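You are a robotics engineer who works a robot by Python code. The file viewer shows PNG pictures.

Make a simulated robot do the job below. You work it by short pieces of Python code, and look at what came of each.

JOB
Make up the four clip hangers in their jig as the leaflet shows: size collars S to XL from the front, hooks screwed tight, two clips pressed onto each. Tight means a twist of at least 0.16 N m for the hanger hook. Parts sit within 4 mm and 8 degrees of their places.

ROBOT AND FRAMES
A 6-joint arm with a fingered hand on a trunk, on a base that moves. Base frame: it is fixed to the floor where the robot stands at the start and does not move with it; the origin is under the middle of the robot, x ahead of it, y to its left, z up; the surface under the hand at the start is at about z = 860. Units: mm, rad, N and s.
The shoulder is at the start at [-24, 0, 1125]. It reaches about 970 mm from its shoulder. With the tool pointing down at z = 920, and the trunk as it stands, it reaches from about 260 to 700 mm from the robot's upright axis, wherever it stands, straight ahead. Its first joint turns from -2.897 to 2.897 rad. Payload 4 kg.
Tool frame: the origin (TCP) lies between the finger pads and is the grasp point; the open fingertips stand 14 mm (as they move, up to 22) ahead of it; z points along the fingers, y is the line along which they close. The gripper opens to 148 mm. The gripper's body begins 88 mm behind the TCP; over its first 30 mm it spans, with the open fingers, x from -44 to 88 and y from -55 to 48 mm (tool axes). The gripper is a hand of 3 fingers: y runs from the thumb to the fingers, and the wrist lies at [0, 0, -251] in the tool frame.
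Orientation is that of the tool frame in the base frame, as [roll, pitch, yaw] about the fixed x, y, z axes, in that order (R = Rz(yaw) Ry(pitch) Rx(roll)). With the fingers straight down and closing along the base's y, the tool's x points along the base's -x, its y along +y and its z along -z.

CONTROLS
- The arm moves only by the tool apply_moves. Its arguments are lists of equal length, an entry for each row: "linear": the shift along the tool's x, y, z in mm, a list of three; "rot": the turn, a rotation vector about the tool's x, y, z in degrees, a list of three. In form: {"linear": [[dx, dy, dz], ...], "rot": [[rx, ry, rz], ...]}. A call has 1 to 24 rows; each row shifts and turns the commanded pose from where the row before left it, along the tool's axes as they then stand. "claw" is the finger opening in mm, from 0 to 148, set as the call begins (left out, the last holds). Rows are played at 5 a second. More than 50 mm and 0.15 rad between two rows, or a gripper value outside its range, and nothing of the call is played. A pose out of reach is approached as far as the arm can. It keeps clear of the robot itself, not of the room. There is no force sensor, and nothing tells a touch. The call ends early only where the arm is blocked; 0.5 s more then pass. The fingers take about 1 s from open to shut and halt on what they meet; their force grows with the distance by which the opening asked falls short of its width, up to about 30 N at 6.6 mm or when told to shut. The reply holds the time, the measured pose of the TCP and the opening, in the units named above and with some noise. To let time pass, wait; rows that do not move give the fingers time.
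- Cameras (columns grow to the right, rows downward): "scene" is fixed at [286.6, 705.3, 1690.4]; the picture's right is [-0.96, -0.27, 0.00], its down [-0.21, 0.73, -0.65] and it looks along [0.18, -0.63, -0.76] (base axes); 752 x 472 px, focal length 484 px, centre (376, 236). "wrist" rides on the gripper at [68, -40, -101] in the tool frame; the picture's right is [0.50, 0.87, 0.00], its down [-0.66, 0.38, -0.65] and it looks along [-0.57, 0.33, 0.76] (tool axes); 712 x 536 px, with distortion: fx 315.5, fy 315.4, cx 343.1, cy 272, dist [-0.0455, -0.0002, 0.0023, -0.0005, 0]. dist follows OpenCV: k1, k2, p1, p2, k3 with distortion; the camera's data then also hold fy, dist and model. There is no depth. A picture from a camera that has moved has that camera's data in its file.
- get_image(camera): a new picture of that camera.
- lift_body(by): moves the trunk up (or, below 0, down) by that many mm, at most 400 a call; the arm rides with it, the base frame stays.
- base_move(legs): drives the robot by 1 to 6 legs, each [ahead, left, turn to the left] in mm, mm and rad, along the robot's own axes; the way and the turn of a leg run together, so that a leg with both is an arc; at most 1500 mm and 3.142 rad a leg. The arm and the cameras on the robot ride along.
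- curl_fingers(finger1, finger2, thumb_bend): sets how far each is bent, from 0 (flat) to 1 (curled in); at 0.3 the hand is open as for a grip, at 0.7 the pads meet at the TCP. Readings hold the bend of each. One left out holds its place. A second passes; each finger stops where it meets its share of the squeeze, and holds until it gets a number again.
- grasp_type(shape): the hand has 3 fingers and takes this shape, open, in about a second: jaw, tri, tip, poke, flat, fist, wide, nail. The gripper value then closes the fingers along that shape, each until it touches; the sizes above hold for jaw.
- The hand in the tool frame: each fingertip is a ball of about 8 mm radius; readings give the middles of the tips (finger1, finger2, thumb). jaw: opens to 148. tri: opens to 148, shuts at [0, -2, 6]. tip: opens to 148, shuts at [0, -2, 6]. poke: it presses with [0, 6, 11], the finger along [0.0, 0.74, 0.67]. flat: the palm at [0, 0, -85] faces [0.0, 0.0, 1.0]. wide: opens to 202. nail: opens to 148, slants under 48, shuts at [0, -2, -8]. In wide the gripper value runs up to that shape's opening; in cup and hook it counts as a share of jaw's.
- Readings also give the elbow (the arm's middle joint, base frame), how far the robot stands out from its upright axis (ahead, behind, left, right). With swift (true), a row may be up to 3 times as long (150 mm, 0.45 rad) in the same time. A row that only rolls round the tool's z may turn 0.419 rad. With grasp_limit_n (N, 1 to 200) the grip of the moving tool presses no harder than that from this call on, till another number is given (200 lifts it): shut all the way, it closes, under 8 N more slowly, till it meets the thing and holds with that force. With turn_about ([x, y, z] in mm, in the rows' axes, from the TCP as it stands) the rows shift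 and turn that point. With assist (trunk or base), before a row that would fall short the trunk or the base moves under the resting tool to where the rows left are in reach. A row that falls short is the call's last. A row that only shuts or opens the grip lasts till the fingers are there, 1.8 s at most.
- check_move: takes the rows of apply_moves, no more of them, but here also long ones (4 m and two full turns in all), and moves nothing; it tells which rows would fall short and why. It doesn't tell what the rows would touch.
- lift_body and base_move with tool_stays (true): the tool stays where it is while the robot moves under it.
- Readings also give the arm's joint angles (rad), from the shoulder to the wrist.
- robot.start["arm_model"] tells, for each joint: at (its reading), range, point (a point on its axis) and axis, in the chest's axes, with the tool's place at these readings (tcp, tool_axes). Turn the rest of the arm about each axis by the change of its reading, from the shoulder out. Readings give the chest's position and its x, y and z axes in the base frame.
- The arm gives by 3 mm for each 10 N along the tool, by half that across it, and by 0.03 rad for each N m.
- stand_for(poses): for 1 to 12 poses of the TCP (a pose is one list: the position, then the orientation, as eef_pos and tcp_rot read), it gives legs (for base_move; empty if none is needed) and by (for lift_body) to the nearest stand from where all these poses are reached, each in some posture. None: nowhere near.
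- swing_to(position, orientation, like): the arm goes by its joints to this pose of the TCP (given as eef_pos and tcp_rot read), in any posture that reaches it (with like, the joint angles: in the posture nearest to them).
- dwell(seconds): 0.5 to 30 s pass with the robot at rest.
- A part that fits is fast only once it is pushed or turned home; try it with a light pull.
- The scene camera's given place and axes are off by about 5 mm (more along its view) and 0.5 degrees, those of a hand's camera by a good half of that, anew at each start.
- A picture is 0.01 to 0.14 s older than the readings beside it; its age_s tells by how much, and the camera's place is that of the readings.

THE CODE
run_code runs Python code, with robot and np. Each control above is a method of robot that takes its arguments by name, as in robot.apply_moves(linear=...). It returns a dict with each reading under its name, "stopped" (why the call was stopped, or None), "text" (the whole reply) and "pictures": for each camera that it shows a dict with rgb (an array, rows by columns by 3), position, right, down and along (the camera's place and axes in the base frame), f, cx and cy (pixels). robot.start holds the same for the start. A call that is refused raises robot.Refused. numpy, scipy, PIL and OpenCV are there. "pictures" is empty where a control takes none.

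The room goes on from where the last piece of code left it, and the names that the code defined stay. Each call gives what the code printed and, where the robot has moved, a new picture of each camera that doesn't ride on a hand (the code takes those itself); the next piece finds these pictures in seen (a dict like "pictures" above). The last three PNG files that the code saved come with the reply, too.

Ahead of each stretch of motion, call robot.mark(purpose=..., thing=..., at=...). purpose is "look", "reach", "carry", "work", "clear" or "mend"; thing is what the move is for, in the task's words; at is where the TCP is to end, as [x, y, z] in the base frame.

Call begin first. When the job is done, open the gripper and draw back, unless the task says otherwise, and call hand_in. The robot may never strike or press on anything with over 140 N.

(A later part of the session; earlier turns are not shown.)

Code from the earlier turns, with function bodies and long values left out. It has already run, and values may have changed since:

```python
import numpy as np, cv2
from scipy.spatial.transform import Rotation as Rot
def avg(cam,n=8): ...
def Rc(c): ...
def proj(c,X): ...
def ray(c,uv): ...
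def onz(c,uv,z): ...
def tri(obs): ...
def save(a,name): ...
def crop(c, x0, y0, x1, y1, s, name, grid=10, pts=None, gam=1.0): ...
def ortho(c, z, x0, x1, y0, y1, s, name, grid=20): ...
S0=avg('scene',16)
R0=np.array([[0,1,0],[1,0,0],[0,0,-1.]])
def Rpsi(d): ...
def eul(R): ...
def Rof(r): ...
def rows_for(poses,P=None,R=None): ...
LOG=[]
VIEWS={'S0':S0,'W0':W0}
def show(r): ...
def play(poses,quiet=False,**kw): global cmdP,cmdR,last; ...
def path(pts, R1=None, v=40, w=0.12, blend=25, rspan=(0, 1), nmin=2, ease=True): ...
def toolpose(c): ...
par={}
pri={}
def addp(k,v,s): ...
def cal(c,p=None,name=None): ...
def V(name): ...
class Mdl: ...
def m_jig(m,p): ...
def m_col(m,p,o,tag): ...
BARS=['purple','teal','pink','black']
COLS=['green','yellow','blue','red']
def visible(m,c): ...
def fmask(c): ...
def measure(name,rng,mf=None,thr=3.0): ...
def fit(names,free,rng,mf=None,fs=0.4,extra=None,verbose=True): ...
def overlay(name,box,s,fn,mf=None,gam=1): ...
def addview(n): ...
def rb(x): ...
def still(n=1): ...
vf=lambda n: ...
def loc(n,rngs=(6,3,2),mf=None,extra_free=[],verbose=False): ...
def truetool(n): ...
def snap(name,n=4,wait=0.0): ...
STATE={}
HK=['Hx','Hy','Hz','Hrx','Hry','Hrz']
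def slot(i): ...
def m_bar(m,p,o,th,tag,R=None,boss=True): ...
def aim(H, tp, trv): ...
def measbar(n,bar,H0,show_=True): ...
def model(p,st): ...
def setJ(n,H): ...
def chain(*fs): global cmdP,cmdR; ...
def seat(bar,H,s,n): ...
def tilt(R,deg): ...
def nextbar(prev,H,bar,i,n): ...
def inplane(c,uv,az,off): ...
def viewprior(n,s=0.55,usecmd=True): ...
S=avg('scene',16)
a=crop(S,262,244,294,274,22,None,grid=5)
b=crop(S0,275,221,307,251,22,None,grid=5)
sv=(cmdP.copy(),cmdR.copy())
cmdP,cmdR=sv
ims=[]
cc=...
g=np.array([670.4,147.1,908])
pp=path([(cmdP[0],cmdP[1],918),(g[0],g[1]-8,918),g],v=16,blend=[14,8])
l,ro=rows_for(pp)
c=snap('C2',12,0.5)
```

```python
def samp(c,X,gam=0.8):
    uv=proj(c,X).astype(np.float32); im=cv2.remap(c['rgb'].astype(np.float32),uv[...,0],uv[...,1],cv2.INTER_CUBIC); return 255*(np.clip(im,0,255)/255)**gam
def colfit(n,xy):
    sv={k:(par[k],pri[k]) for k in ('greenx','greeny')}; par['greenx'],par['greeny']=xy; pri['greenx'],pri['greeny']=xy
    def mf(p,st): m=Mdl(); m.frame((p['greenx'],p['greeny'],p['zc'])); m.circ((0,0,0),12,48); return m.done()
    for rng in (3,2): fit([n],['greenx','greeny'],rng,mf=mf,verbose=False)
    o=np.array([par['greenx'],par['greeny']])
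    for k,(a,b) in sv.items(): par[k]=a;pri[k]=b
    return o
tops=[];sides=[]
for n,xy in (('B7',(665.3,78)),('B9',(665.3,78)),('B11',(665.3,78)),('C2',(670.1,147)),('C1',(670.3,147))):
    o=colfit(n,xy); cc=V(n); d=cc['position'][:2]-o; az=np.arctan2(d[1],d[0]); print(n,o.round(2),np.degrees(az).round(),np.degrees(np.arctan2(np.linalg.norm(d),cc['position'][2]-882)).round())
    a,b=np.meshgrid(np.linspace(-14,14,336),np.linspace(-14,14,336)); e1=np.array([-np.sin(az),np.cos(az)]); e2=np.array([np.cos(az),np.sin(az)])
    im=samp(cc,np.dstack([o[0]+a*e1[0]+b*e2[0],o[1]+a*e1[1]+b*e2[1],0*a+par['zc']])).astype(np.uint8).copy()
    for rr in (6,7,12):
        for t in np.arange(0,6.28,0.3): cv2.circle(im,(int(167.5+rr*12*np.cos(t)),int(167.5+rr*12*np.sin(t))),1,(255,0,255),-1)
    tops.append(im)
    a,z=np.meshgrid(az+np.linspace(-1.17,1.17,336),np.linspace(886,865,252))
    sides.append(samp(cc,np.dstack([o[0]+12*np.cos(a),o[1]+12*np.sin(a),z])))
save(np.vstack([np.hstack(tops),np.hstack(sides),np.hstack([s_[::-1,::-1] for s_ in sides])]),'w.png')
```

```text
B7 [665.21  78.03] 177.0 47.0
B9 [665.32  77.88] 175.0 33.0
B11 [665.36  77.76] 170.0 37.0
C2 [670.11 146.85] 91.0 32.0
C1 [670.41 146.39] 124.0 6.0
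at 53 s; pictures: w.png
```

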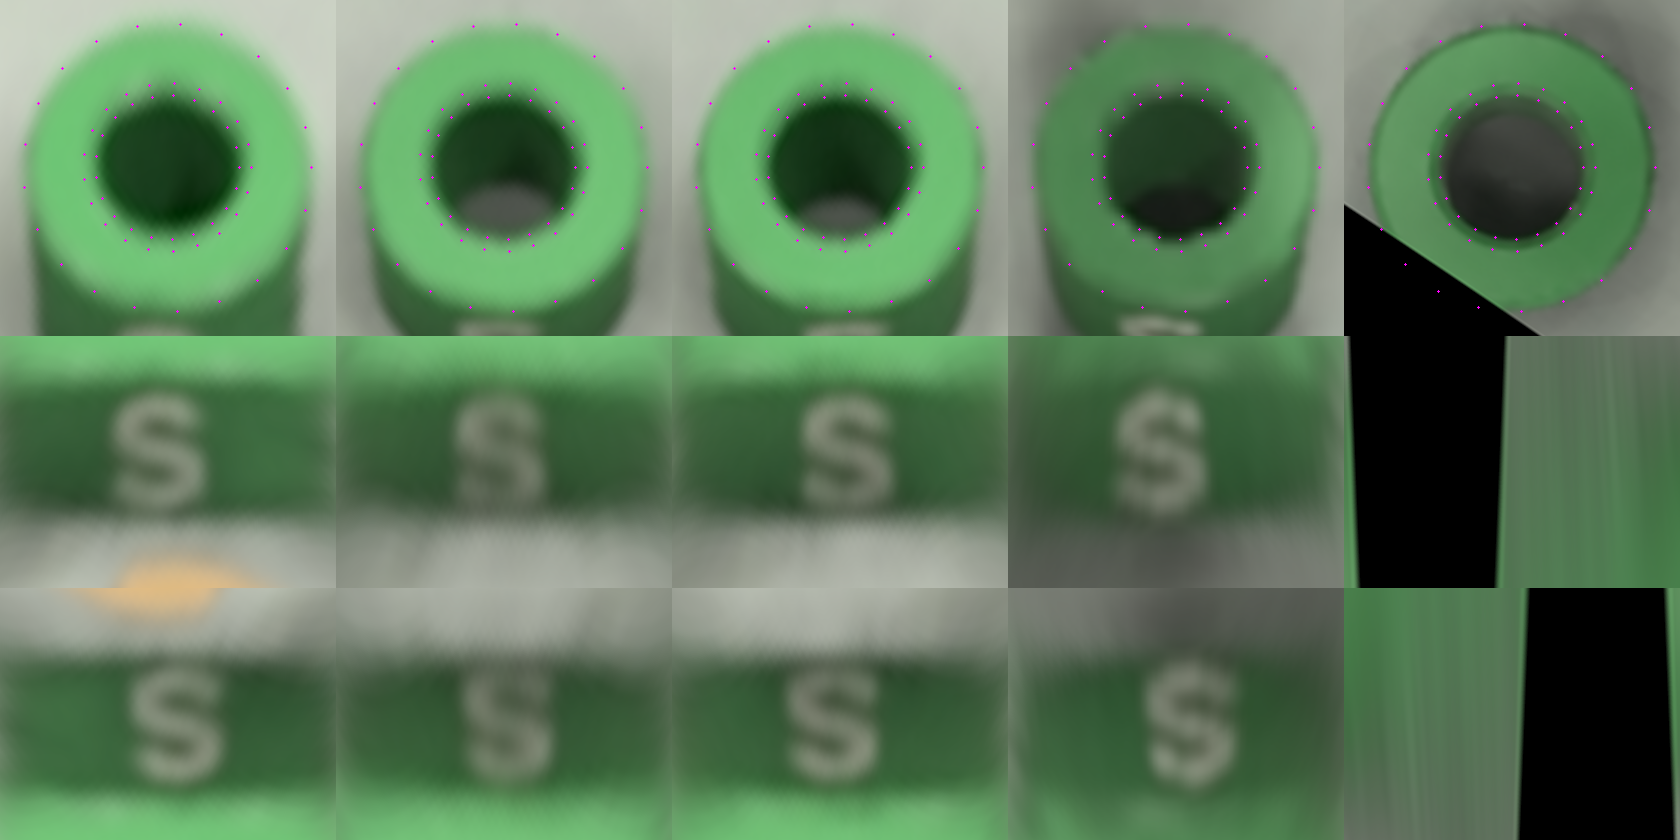

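```python
g=np.array([670.3,146.8,884.4])
robot.mark(purpose='reach',thing='size collar S (green)',at=g.tolist())
r=play(path([g],v=8))
c=snap('C3',16,0.5); loc('C3',extra_free=['greenx','greeny']); print(truetool('C3')[0]-cmdP,par['greenx'],par['greeny'])
crop(c,290,190,400,300,10,'w2.png',gam=0.7)
def unwrap(n,xy,az0=None,half=0.75):
    o=colfit(n,xy); cc=V(n); d=cc['position'][:2]-o; az=np.arctan2(d[1],d[0]) if az0 is None else np.radians(az0)
    a,z=np.meshgrid(az+np.linspace(-half,half,216),np.linspace(884,868,192))
    return samp(cc,np.dstack([o[0]+12*np.cos(a),o[1]+12*np.sin(a),z]),1.0)
U={n:unwrap(n,(665.3,78),173.5) for n in ('B7','B8','B9','B10','B11')}; U.update({n:unwrap(n,(670.1,147),87) for n in ('C2','C3')})
def nrm(u):
    a=u[...,0]/(u[...,1]+10); lo,hi=np.percentile(a[45:150,30:190],[15,99]); return np.clip((a-lo)/(hi-lo),0,1.1)*230
save(np.vstack([np.hstack([nrm(u) for u in U.values()]),np.hstack([nrm(u)[::-1,::-1] for u in U.values()])]),'w.png')
import glob; print(glob.glob('/usr/share/fonts/**/*.ttf',recursive=True)[:20])
```

```text
t 54.6 pos [671.2, 145.9, 886.1] err [ 0.9 -0.9  1.7] roterr [-0.02 -0.03 -0.01] grip 46.1 bend [0.61, 0.61, 0.58] stop None
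   tips [[21.9, 12.8, 3.2], [-22.7, 12.9, 3.8], [-0.8, -26.7, 4.4]] q [-0.211, 1.138, 0.0, 0.6, -0.03, 1.274, 0.74]
[-0.31941681 -0.37981701 -0.33257402] 670.1722019510826 146.7853041458293
[]
at 55 s; pictures: scene, w2.png, w.png
```

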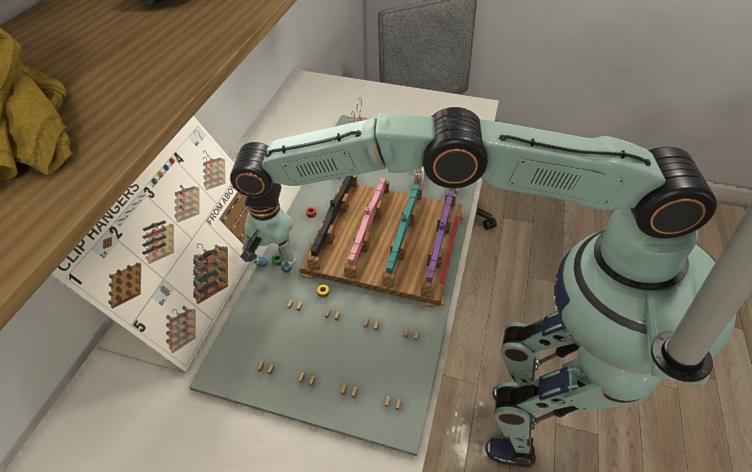

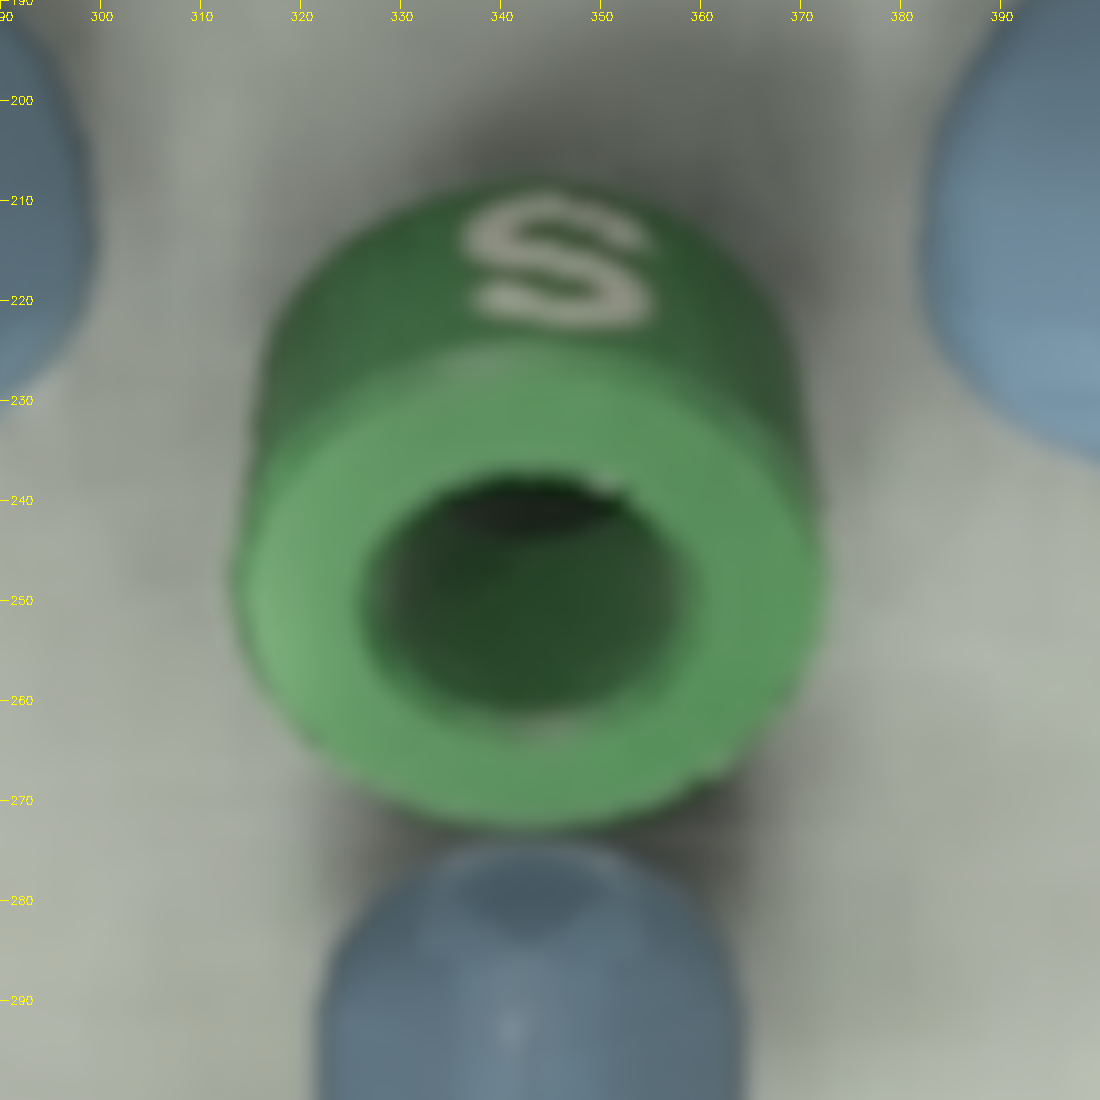

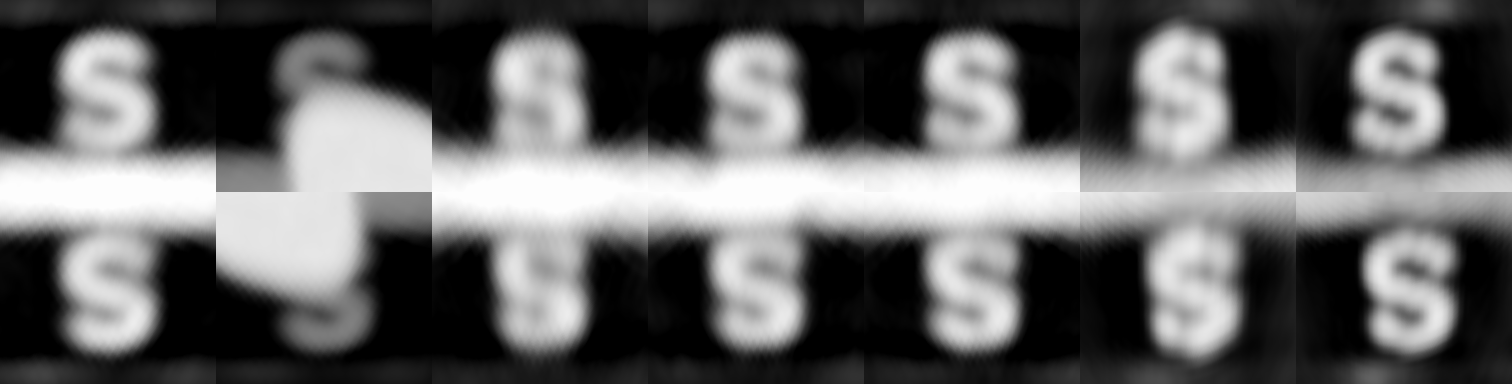

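```python
c=snap('C3b',3); 
r=play(still(1),claw=0,grasp_limit_n=8)
c=snap('C4',8,0.5); c['st']['green']='x'; loc('C4'); print(truetool('C4')[0]-cmdP)
save(np.hstack([crop(VIEWS['C3b'],230,160,460,330,3.5,None),crop(c,230,160,460,330,3.5,None)]),'w.png')
```

```text
t 55.5 pos [671.5, 146.7, 886.7] err [ 1.2 -0.1  2.3] roterr [ 0.02 -0.19 -0.01] grip 21.3 bend [0.64, 0.64, 0.64] stop None
   tips [[15.8, 9.2, 5.6], [-15.8, 8.6, 5.6], [-0.2, -19.5, 5.8]] q [-0.209, 1.136, 0.0, 0.6, -0.03, 1.274, 0.74]
[-0.04226002 -0.4705828   1.13163642]
at 55 s; pictures: scene, w.png
```

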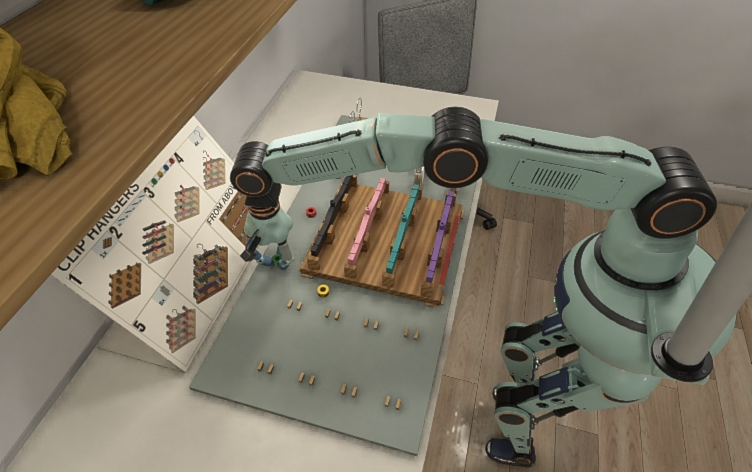

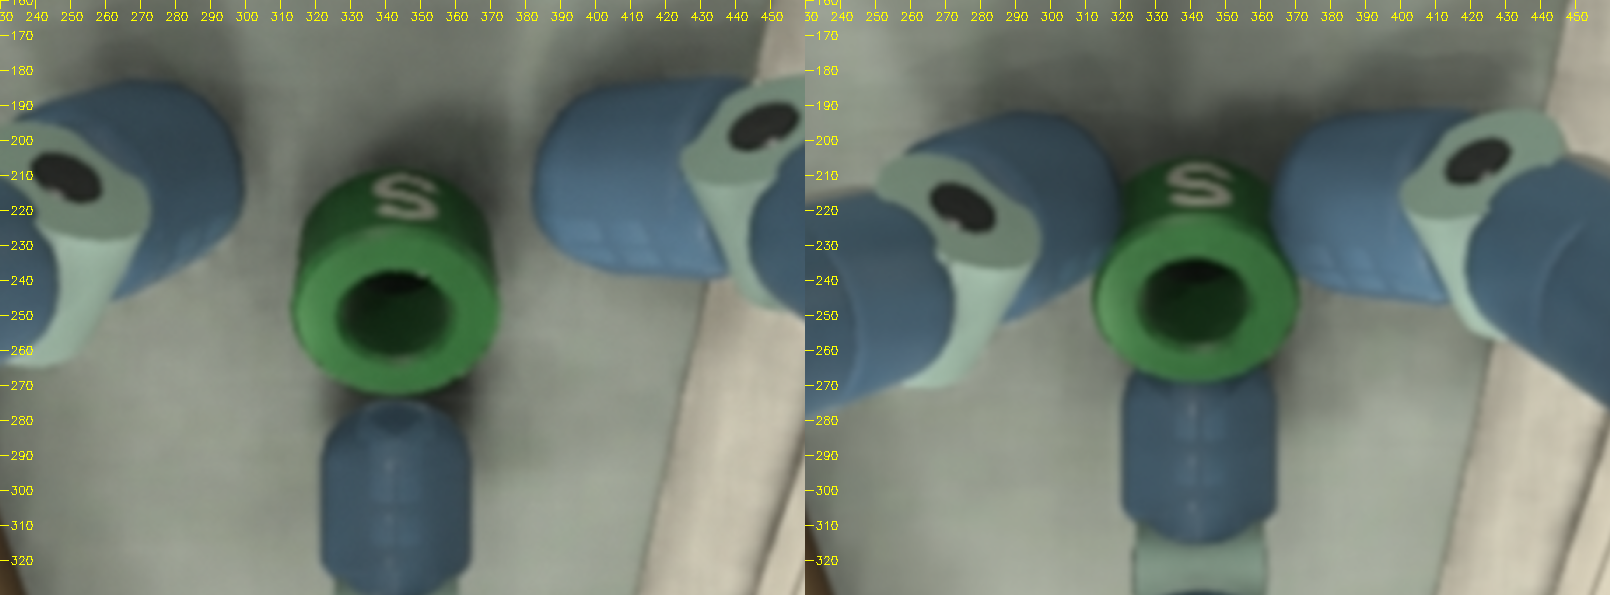

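```python
STATE['green']='hand'
def m_heldcol(m,p):
    m.frame((p['Hx'],p['Hy'],p['Hz']),0,'held',Rot.from_rotvec(np.radians([p['Hrx'],p['Hry'],0])).as_matrix())
    m.circ((0,0,-0.5),p['cR'],40); m.circ((0,0,-0.5),p['cr'],24); m.circ((0,0,-p['ch']),p['cR'],40)
    for a in (0,30,60): 
        m.frame(m.o,0,'held',m.R@Rot.from_euler('z',30,degrees=True).as_matrix()); m.block((-8.3,-8.3,-p['ch']),(8.3,8.3,-0.8))
addp('cR',11.9,0.2);addp('cr',6.05,0.3);addp('ch',11.6,0.5)
def mcol(p,st):
    m=Mdl(); m_heldcol(m,p); return m.done()
def fitcol(n,H0,free=['Hx','Hy','Hz','Hrx','Hry'],s=(2,2,1.0,3,3),rngs=(5,3,2,1.5)):
    global fmask
    for k,v,s_ in zip(HK[:5],H0,s): addp(k,v,s_)
    addp('Hrz',0,1); fm=fmask
    def nm(c):
        M=np.ones(c['rgb'].shape[:2],np.uint8); cv2.circle(M,(342,238),48,0,-1); M[190:232,:322]=1; M[190:232,362:]=1; return M
    fmask=nm
    try:
        for rng in rngs: sd=fit([n],free,rng,mf=mcol,verbose=False,fs=1 if rng>2 else 0.4)
    finally: fmask=fm
    H=np.array([par[k] for k in HK]); T,R=truetool(n); print(n,'collar top',H.round(2).tolist(),'in tool',(R.T@(H[:3]-T)).round(2),'sd',np.round([sd[k] for k in free],2)); return H
for n in ('C2','C3','C4'):
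    fitcol(n,[670.1,146.8,882.4,0,0],s=(2,2,2,3,3),rngs=(3,2,1.5))
b=np.array([par['purpleJx'],par['purpleJy']]); ZB=par['zJ']+par['zbo']-par['z0']; print(b,ZB)
robot.mark(purpose='carry',thing='size collar S (green)',at=[b[0],b[1],963])
r=play(path([(668,146,978),(b[0],b[1]+0.3,1002),(b[0],b[1]+0.3,980)],Rpsi(0),v=38,blend=[28,18],rspan=(0.2,0.85)))
c=snap('C5',8,0.6); loc('C5',extra_free=['purpleJx','purpleJy','purpleJth']); T,R=truetool('C5'); print(T-cmdP,par['purpleJx'],par['purpleJy'])
H=fitcol('C5',[T[0],T[1],T[2]-3,0,0])
save(np.hstack([overlay('C5',(280,170,410,300),6,None,mf=mcol),overlay('C5',(180,60,505,385),2.4,None)]),'w.png')
```

```text
C2 collar top [670.04, 147.26, 883.67, 0.45, 0.33, 0.0] in tool [-0.2   0.05 24.13] sd [0.1  0.74 1.24 1.3  1.26]
C3 collar top [669.95, 147.3, 883.62, 0.4, -0.49, 0.0] in tool [ 0.75 -0.47  0.45] sd [0.06 0.34 0.46 0.62 0.67]
C4 collar top [669.69, 147.81, 883.6, 0.76, 0.47, 0.0] in tool [ 1.   -1.23  1.93] sd [0.06 0.35 0.49 0.64 0.88]
[341.22354655  23.81666864] 960.805789790425
t 58.8 pos [339.9, 24.5, 980.4] err [-1.3  0.4  0.4] roterr [-0.17  0.03  0.13] grip 22.5 bend [0.66, 0.66, 0.64] stop None
   tips [[14.4, 8.1, 5.1], [-14.1, 9.1, 5.7], [-0.2, -17.7, 5.1]] q [-0.073, 0.101, 0.0, 2.244, -0.021, 0.667, 0.087]
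[-0.47268273  0.72981718  0.21059853] 341.1802536166334 23.928530640271966
C5 collar top [339.92, 25.6, 978.27, -0.78, -0.03, 0.0] in tool [ 0.77 -0.82  1.94] sd [0.16 0.26 0.42 0.7  0.82]
at 59 s; pictures: scene, w.png
```

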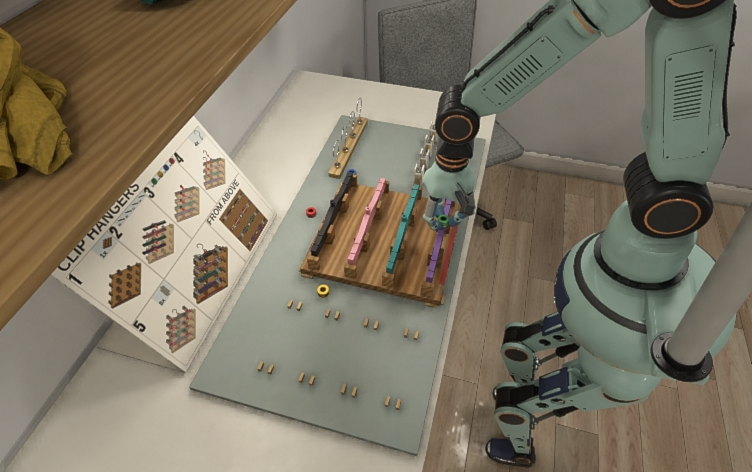

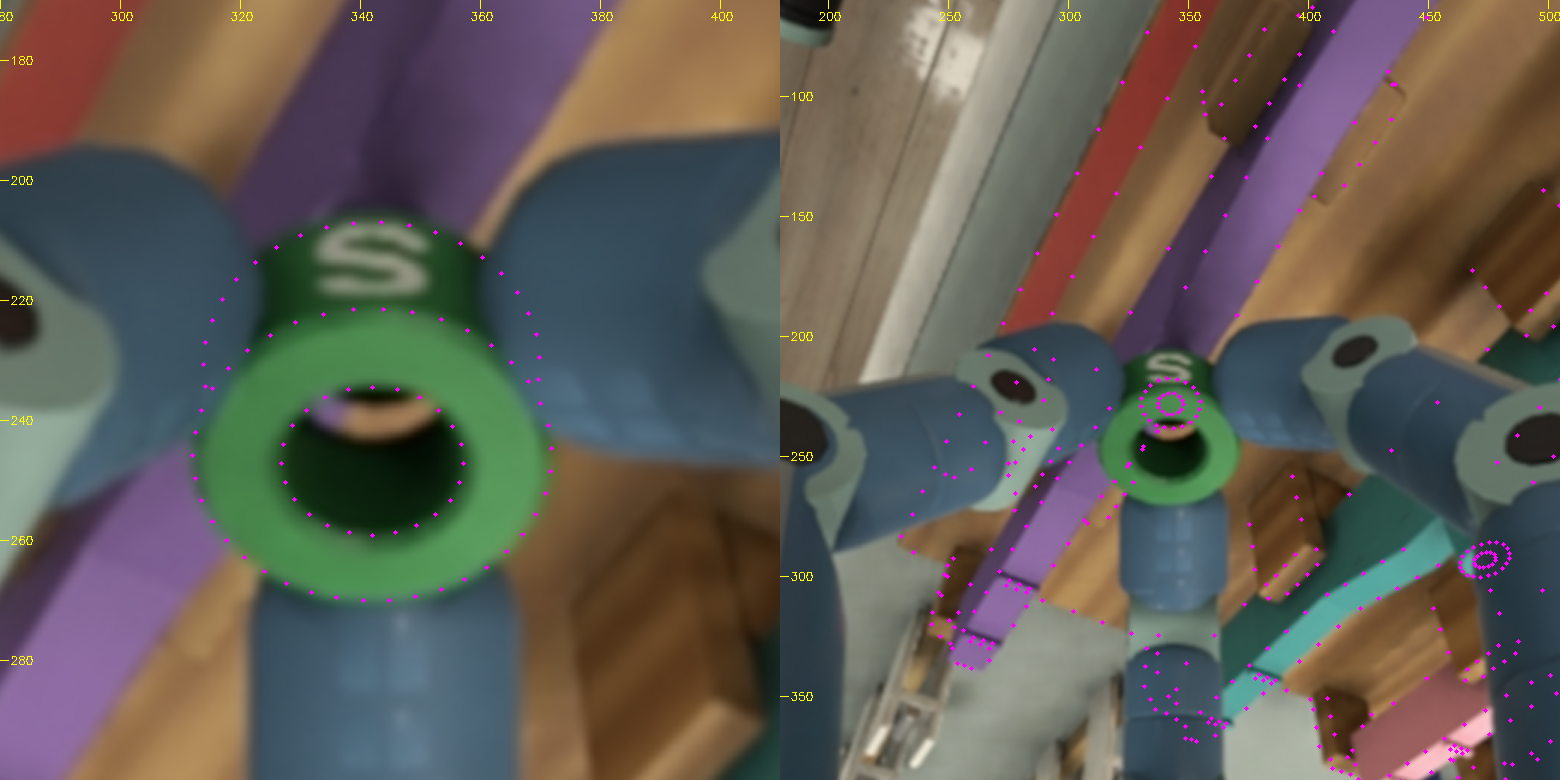

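```python
par['cR']=pri['cR']=11.97; par['cr']=pri['cr']=6.1
H0=fitcol('C3',[670.1,146.8,882.9,0,0],s=(2,2,2,3,3),rngs=(3,2,1.5))
H=fitcol('C5',[T[0],T[1],T[2]-3,0,0]); b=np.array([par['purpleJx'],par['purpleJy']])
d=np.r_[b-H[:2],ZB+1.2+11.8-H[2]]; print(d)
r=play(path([cmdP+d],v=3))
c=snap('C6',6,0.5); loc('C6'); T,R=truetool('C6'); print(T-cmdP); H=fitcol('C6',[T[0],T[1],T[2]-3,0,0]); print(b-H[:2])
```

```text
C3 collar top [669.95, 146.95, 883.16, 0.56, -0.5, 0.0] in tool [ 0.44 -0.29  0.91] sd [0.06 0.34 0.46 0.62 0.67]
C5 collar top [340.08, 25.35, 977.87, -0.62, 0.12, 0.0] in tool [ 0.51 -0.66  2.34] sd [0.16 0.27 0.42 0.69 0.81]
[ 1.09976114 -1.41786625 -4.06320026]
t 59.5 pos [342.1, 23.2, 975.2] err [-0.2  0.5 -0.7] roterr [-0.17  0.15  0.13] grip 22.5 bend [0.66, 0.66, 0.64] stop None
   tips [[14.4, 8.1, 5.1], [-14.1, 9.1, 5.7], [-0.2, -17.7, 5.1]] q [-0.068, 0.117, 0.0, 2.244, -0.021, 0.653, 0.082]
[ 0.13422064  0.33834072 -0.98516044]
C6 collar top [341.9, 23.31, 972.38, -0.21, 0.63, 0.0] in tool [ 0.28 -0.55  2.57] sd [0.16 0.27 0.43 0.69 0.82]
[-0.71538087  0.62203896]
at 60 s; pictures: scene
```

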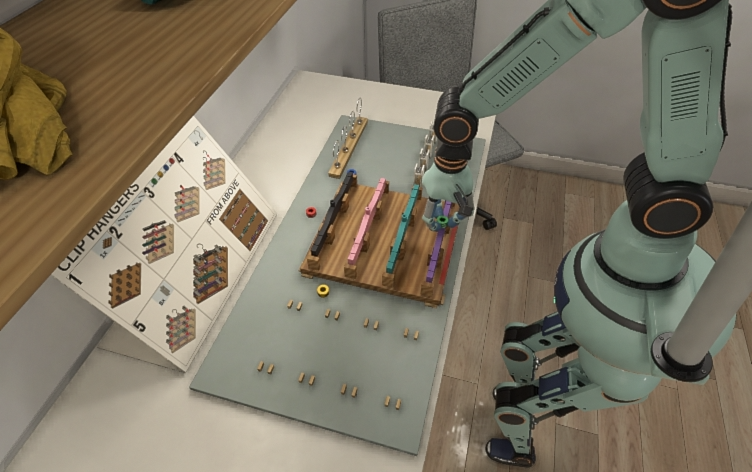

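```python
p=cmdP+[-0.45,0.4,0]
r=play(path([p+[0,0,-1],p+[0,0,-14]],v=3.5,blend=0.5))
c=snap('C7',6,0.5); loc('C7'); T,R=truetool('C7'); print(T-cmdP); H=fitcol('C7',[T[0],T[1],T[2]-2,0,0]); print(b-H[:2])
save(np.hstack([overlay('C7',(280,170,410,300),6,None,mf=mcol),overlay('C7',(180,60,505,385),2.4,None)]),'w.png')
```

```text
t 61.0 pos [342.0, 23.7, 965.1] err [0.1 0.6 3.2] roterr [-0.17  0.03  0.13] grip 23.0 bend [0.66, 0.66, 0.64] stop None
   tips [[14.5, 8.5, 4.8], [-14.8, 7.6, 5.6], [-0.2, -17.7, 5.1]] q [-0.068, 0.143, 0.0, 2.255, -0.021, 0.614, 0.084]
[0.60490454 0.40596009 0.71047191]
C7 collar top [342.33, 23.32, 960.32, -0.68, 3.96, 0.0] in tool [-0.18 -0.15  2.33] sd [0.19 0.35 0.56 0.83 0.84]
[-1.1469969  0.6077736]
at 61 s; pictures: scene, w.png
```

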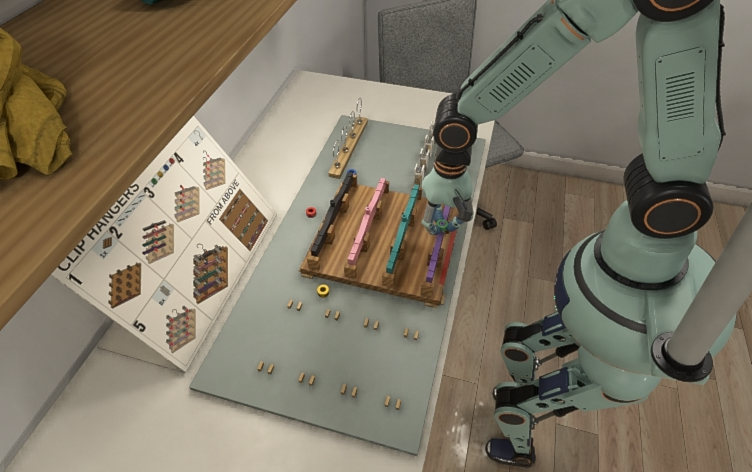

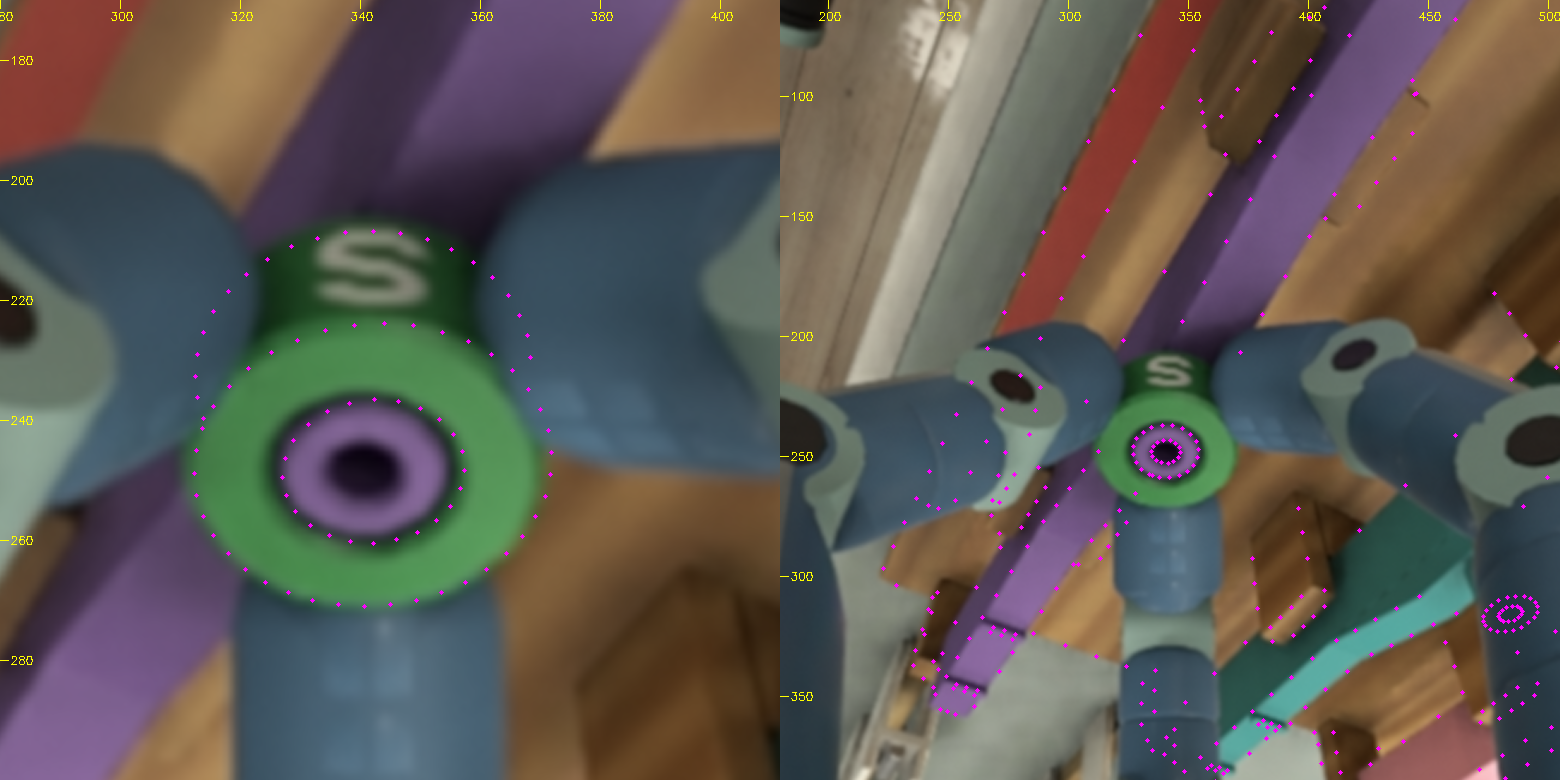

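```python
def model(p,st):
    m=Mdl(); m_jig(m,p)
    for n,col in zip(BARS,COLS):
        s=st.get(n,'home'); cj=st.get(col,'home')=='jig'
        if s=='home': m_bar(m,p,(p[n+'x'],p[n+'y'],p['z0']),p[n+'th'],n)
        elif s=='jig':
            m_bar(m,p,(p[n+'Jx'],p[n+'Jy'],p['zJ']),p[n+'Jth'],n,boss=not cj); zb=p['zbo']-p['z0']
            if cj:
                m.block((-9,-9,zb-13),(9,9,zb-1))
                if st.get('hook'+n) is None: m.circ((0,0,zb),p['rho'],14); m.circ((0,0,zb+p['cdz']),p['cro'],24)
    for n in COLS:
        if st.get(n,'home')=='home': m_col(m,p,(p[n+'x'],p[n+'y'],p['zc']),n)
    return m.done()
addp('cdz',-0.5,1)
def getcol(prev,col,R,claw,n,off=(0,0),hi=1000):
    STATE[prev]='jig'
    robot.mark(purpose='clear',thing='size collar ('+prev+')',at=(cmdP+[0,0,3]).tolist())
    play(path([cmdP+[0,0,2]],v=3),claw=claw,quiet=True)
    g=np.array([par[col+'x']+off[0],par[col+'y']+off[1],886.0]); up=-R[:,2]/-R[2,2]
    robot.mark(purpose='reach',thing='size collar ('+col+')',at=g.tolist())
    r=play(path([(cmdP[0],cmdP[1],hi),(g[0],g[1]+up[1]*60,hi-5),g+up*26],R,v=40,blend=[18,30],rspan=(0.1,0.7)))
    c=snap(n,4,0.3); loc(n,extra_free=[col+'x',col+'y']); print(truetool(n)[0]-cmdP,par[col+'x'],par[col+'y']); overlay(n,(0,0,712,536),2.2,'w.png')
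    return np.array([par[col+'x']+off[0],par[col+'y']+off[1],886.0])
g=getcol('green','yellow',tilt(Rpsi(30),[-3,0,0]),37,'C8',off=(0,0.8))
```

```text
t 64.7 pos [548.4, 198.3, 913.2] err [ 1.  -0.4  1.2] roterr [ 0.08  0.01 -0.11] grip 36.8 bend [0.6, 0.6, 0.6] stop None
   tips [[23.3, 12.9, 5.2], [-22.2, 13.4, 6.4], [0.1, -26.0, 5.7]] q [-0.36, 0.742, 0.0, 1.342, -0.115, 0.953, -0.098]
[ 0.88138008 -0.24319373 -0.10120813] 547.078149261764 196.57066553092952
at 65 s; pictures: scene, w.png
```

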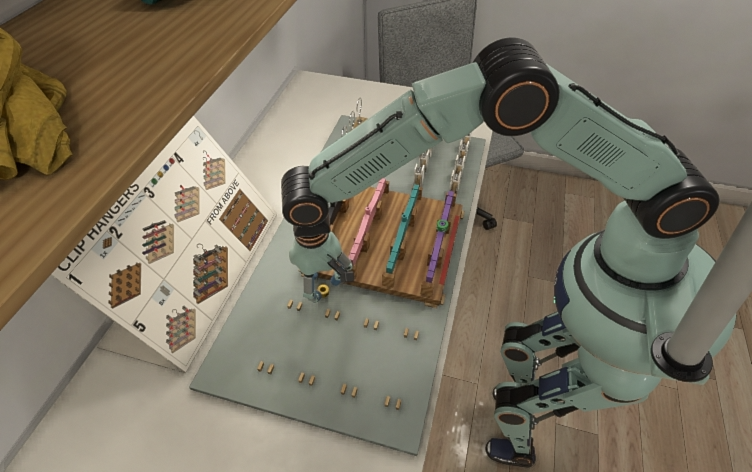

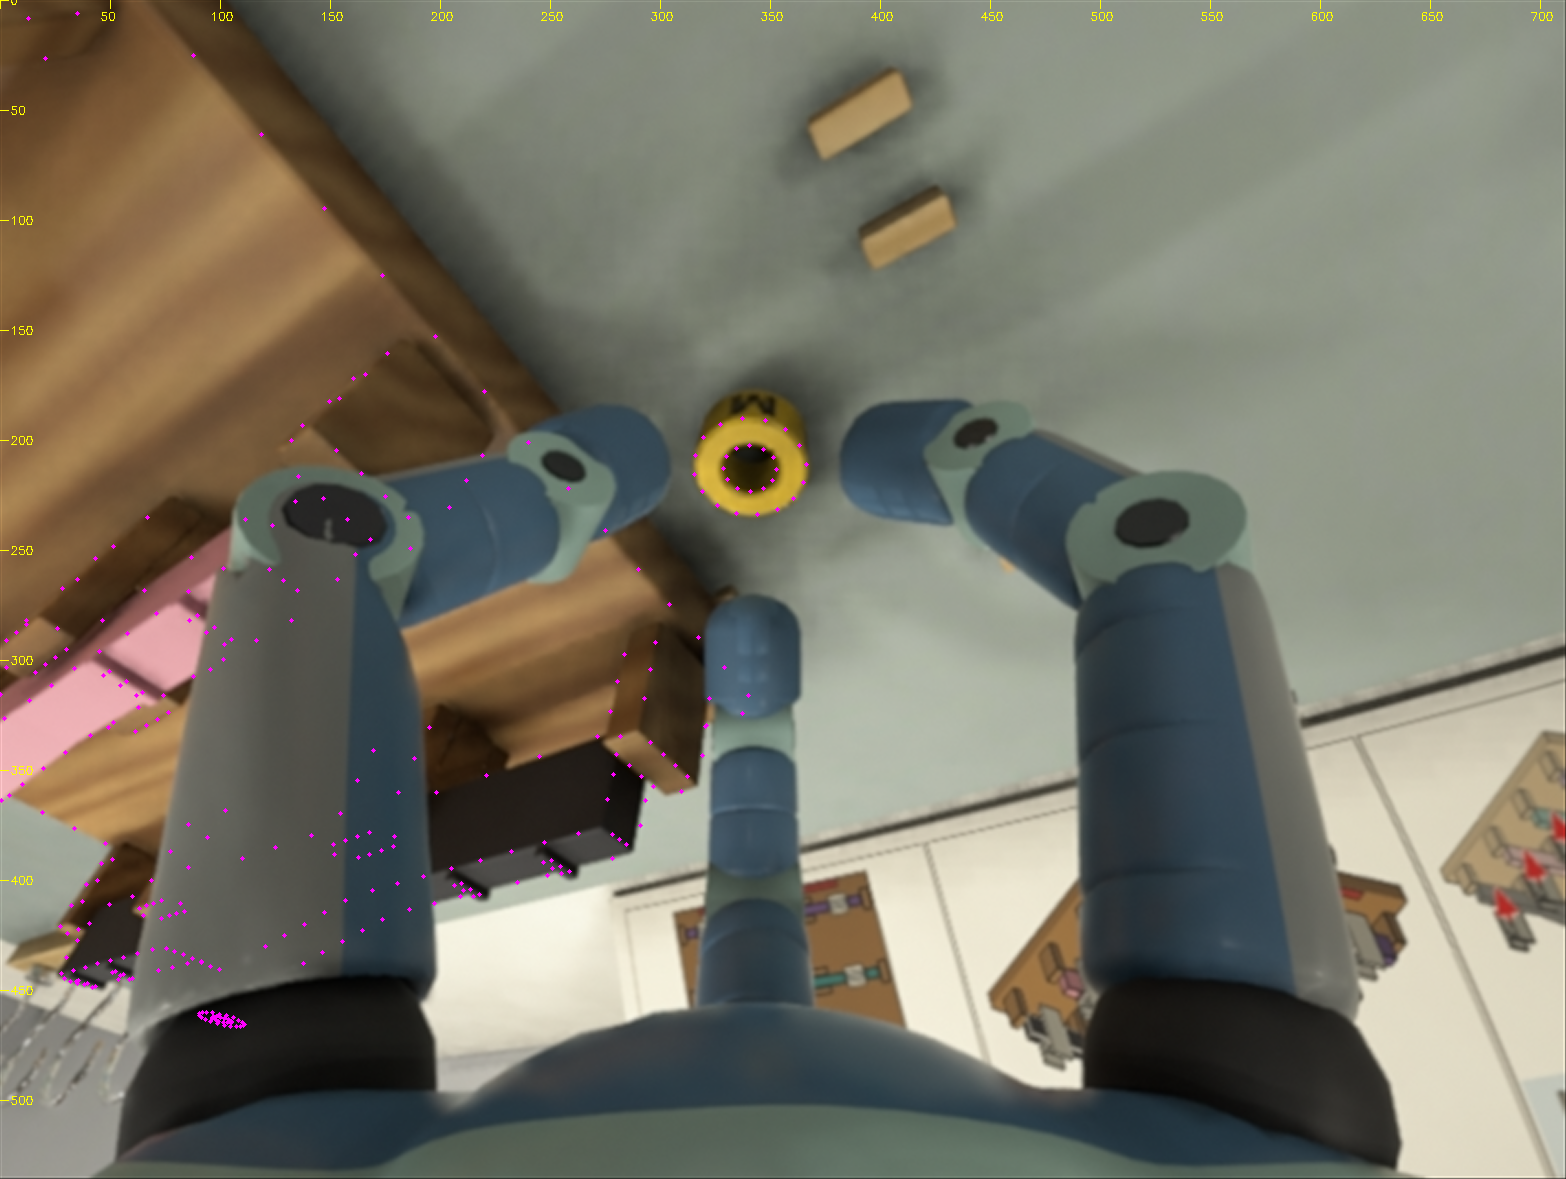

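```python
def pickcol(g,col,n):
    r=play(path([g],v=8))
    r=play(still(1),claw=0,grasp_limit_n=8); STATE[col]='hand'
    c=snap(n,6,0.4); loc(n); T,R=truetool(n); print(T-cmdP); H=fitcol(n,[T[0],T[1],882.9,0,0])
    save(np.hstack([overlay(n,(280,170,410,300),6,None,mf=mcol),overlay(n,(180,60,505,385),2.4,None)]),'w.png')
pickcol(g+[-0.4,0,0],'yellow','C9')
```

```text
t 66.3 pos [546.6, 197.5, 887.8] err [-0.1  0.1  1.8] roterr [ 0.25 -0.16 -0.16] grip 37.3 bend [0.61, 0.6, 0.6] stop None
   tips [[21.5, 13.1, 6.0], [-22.2, 13.4, 6.4], [0.1, -26.0, 5.7]] q [-0.356, 0.777, 0.0, 1.358, -0.117, 0.902, -0.096]
t 67.6 pos [546.8, 197.7, 888.1] err [0.1 0.3 2.1] roterr [ 0.25 -0.16 -0.16] grip 19.8 bend [0.64, 0.65, 0.65] stop None
   tips [[16.4, 8.4, 4.9], [-13.9, 8.8, 6.5], [-0.8, -16.8, 6.5]] q [-0.356, 0.778, 0.0, 1.356, -0.117, 0.902, -0.094]
[0.38585502 0.74040826 0.09724168]
C9 collar top [547.02, 199.01, 882.02, -0.11, -0.36, 0.0] in tool [0.97 0.5  4.03] sd [0.34 0.22 0.53 0.87 0.72]
at 68 s; pictures: scene, w.png
```

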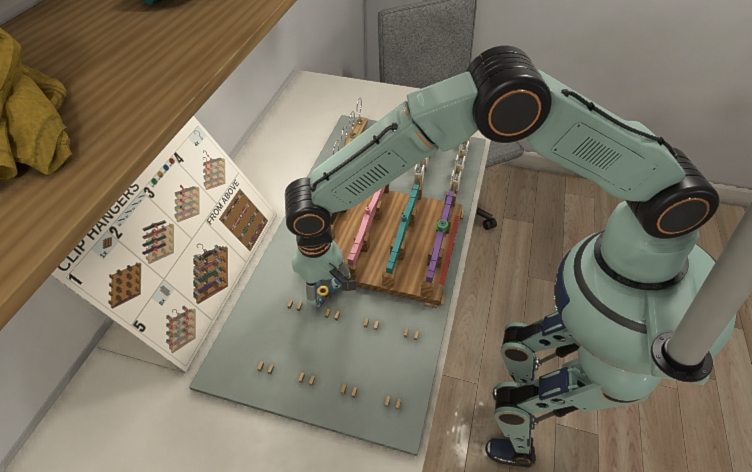

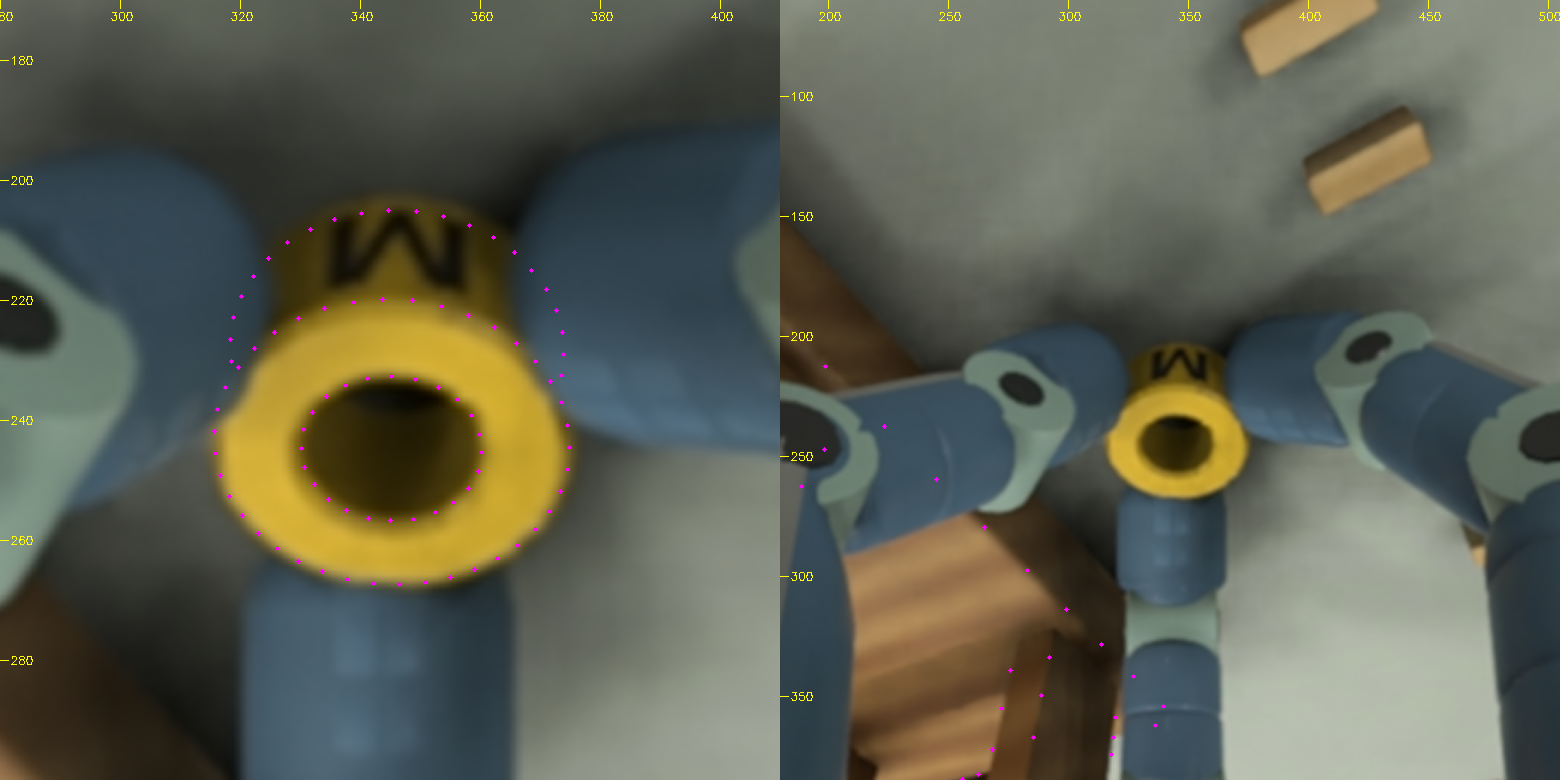

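```python
def carrycol(col,bar,R1,n,dz,first=None,off=(0,0)):
    b=np.array([par[bar+'Jx'],par[bar+'Jy']])
    robot.mark(purpose='carry',thing='size collar ('+col+')',at=[b[0],b[1],963])
    f=cmdP+[0,0,100] if first is None else first
    r=play(path([f,(b[0]+off[0],b[1]+off[1],1002),(b[0]+off[0],b[1]+off[1],ZB+4+11.8+dz)],R1,v=36,blend=[28,16],rspan=(0.3,0.85)))
    c=snap(n,6,0.6); loc(n,extra_free=[bar+'Jx',bar+'Jy',bar+'Jth']); T,R=truetool(n); b=np.array([par[bar+'Jx'],par[bar+'Jy']]); print(T-cmdP,b)
    H=fitcol(n,[T[0],T[1],T[2]-dz,0,0]); print('off',b-H[:2])
    save(np.hstack([overlay(n,(280,170,410,300),6,None,mf=mcol),overlay(n,(180,60,505,385),2.4,None)]),'w.png'); return H,T,b
H,T,b=carrycol('yellow','teal',tilt(cmdR,[0,0,-30]),'C10',4,first=cmdP+[0,3,100],off=(-0.3,-0.6))
```

```text
t 70.5 pos [421.6, 23.1, 981.7] err [ 0.  -0.2  1.1] roterr [0.02 0.14 0.32] grip 19.5 bend [0.65, 0.65, 0.65] stop None
   tips [[16.4, 8.4, 4.9], [-14.7, 7.8, 6.0], [0.0, -16.1, 5.6]] q [-0.079, 0.283, 0.0, 1.957, -0.072, 0.805, 0.122]
[-0.75292658 -0.21094848 -0.472912  ] [421.85719069  24.05021584]
C10 collar top [421.43, 23.59, 975.98, -1.08, 0.32, 0.0] in tool [0.7  0.76 4.11] sd [0.19 0.35 0.52 0.76 0.86]
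off [0.42319714 0.45679307]
at 71 s; pictures: scene, w.png
```

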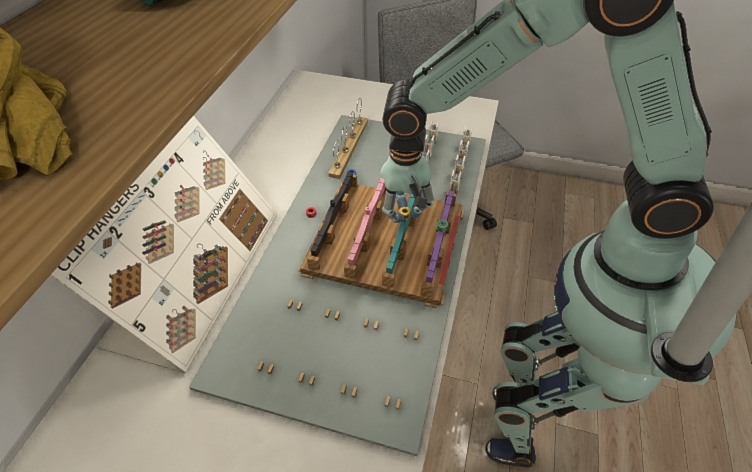

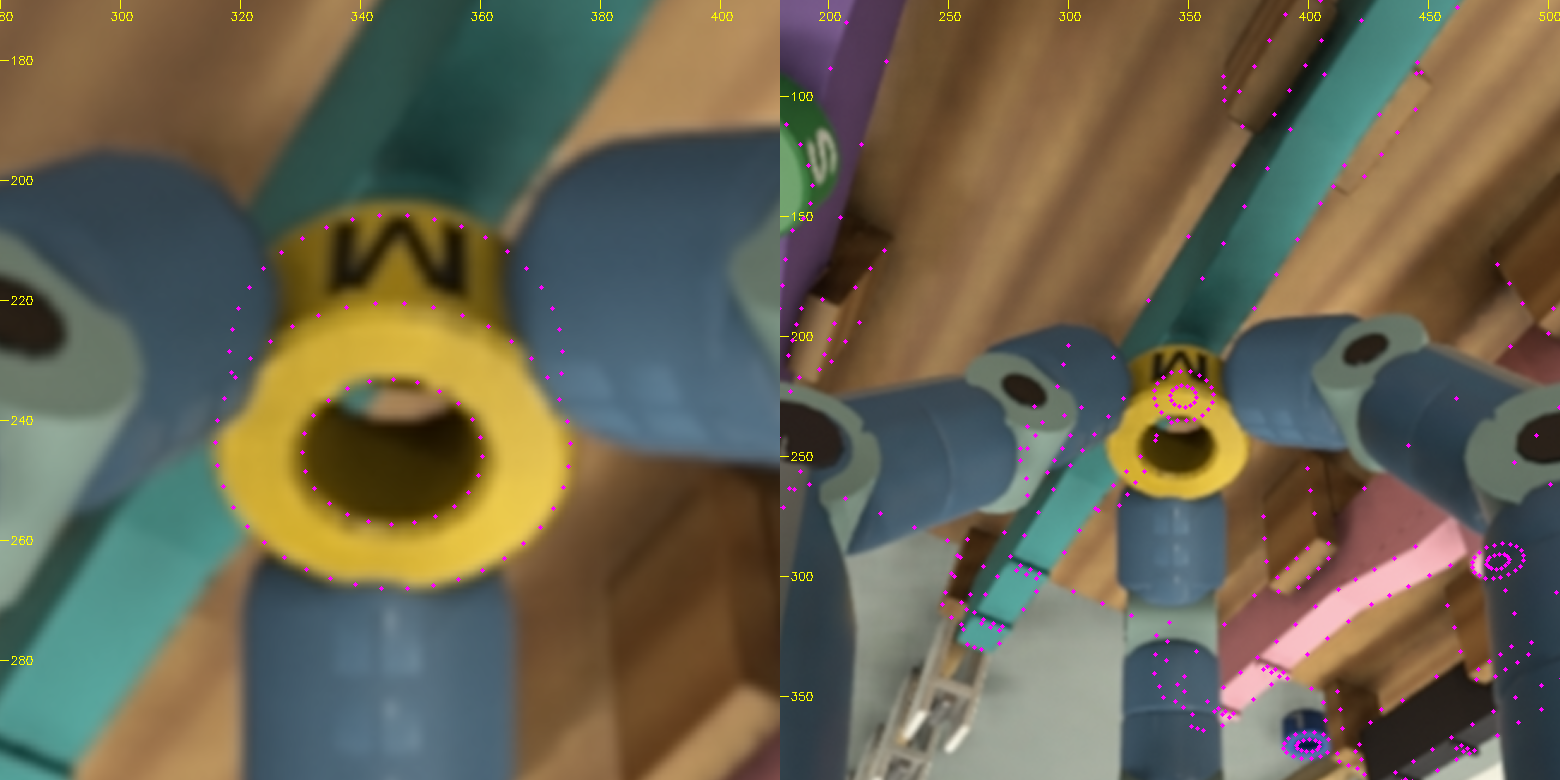

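```python
def putcol(H,T,b,n,bar):
    e=T-cmdP; d=b-H[:2]+0.5*(e[:2]-[0.2,0.2]); p=cmdP+np.r_[d,0]; dz=H[2]-e[2]-959.5
    r=play(path([p+[0,0,-2],p+[0,0,-dz]],v=4,blend=0.8))
    c=snap(n,6,0.4); loc(n); T,R=truetool(n); print(T-cmdP); H=fitcol(n,[b[0],b[1],960.5,0,0]); print(b-H[:2])
    save(np.hstack([crop(c,280,170,410,300,6,None),overlay(n,(180,60,505,385),2.4,None)]),'w.png'); return H
H=putcol(H,T,b,'C11','teal')
```

```text
t 72.2 pos [421.9, 23.6, 965.3] err [0.4 0.1 1.6] roterr [0.13 0.08 0.38] grip 18.8 bend [0.65, 0.66, 0.65] stop None
   tips [[16.4, 8.4, 4.9], [-14.7, 7.8, 6.0], [0.7, -16.9, 6.1]] q [-0.079, 0.311, 0.0, 1.967, -0.075, 0.764, 0.127]
[-0.19337508  0.46560344  0.4770195 ]
C11 collar top [421.74, 24.43, 959.96, -0.93, -0.83, 0.0] in tool [0.61 0.56 4.14] sd [0.18 0.34 0.51 0.75 0.89]
[ 0.11673631 -0.37721965]
at 72 s; pictures: scene, w.png
```

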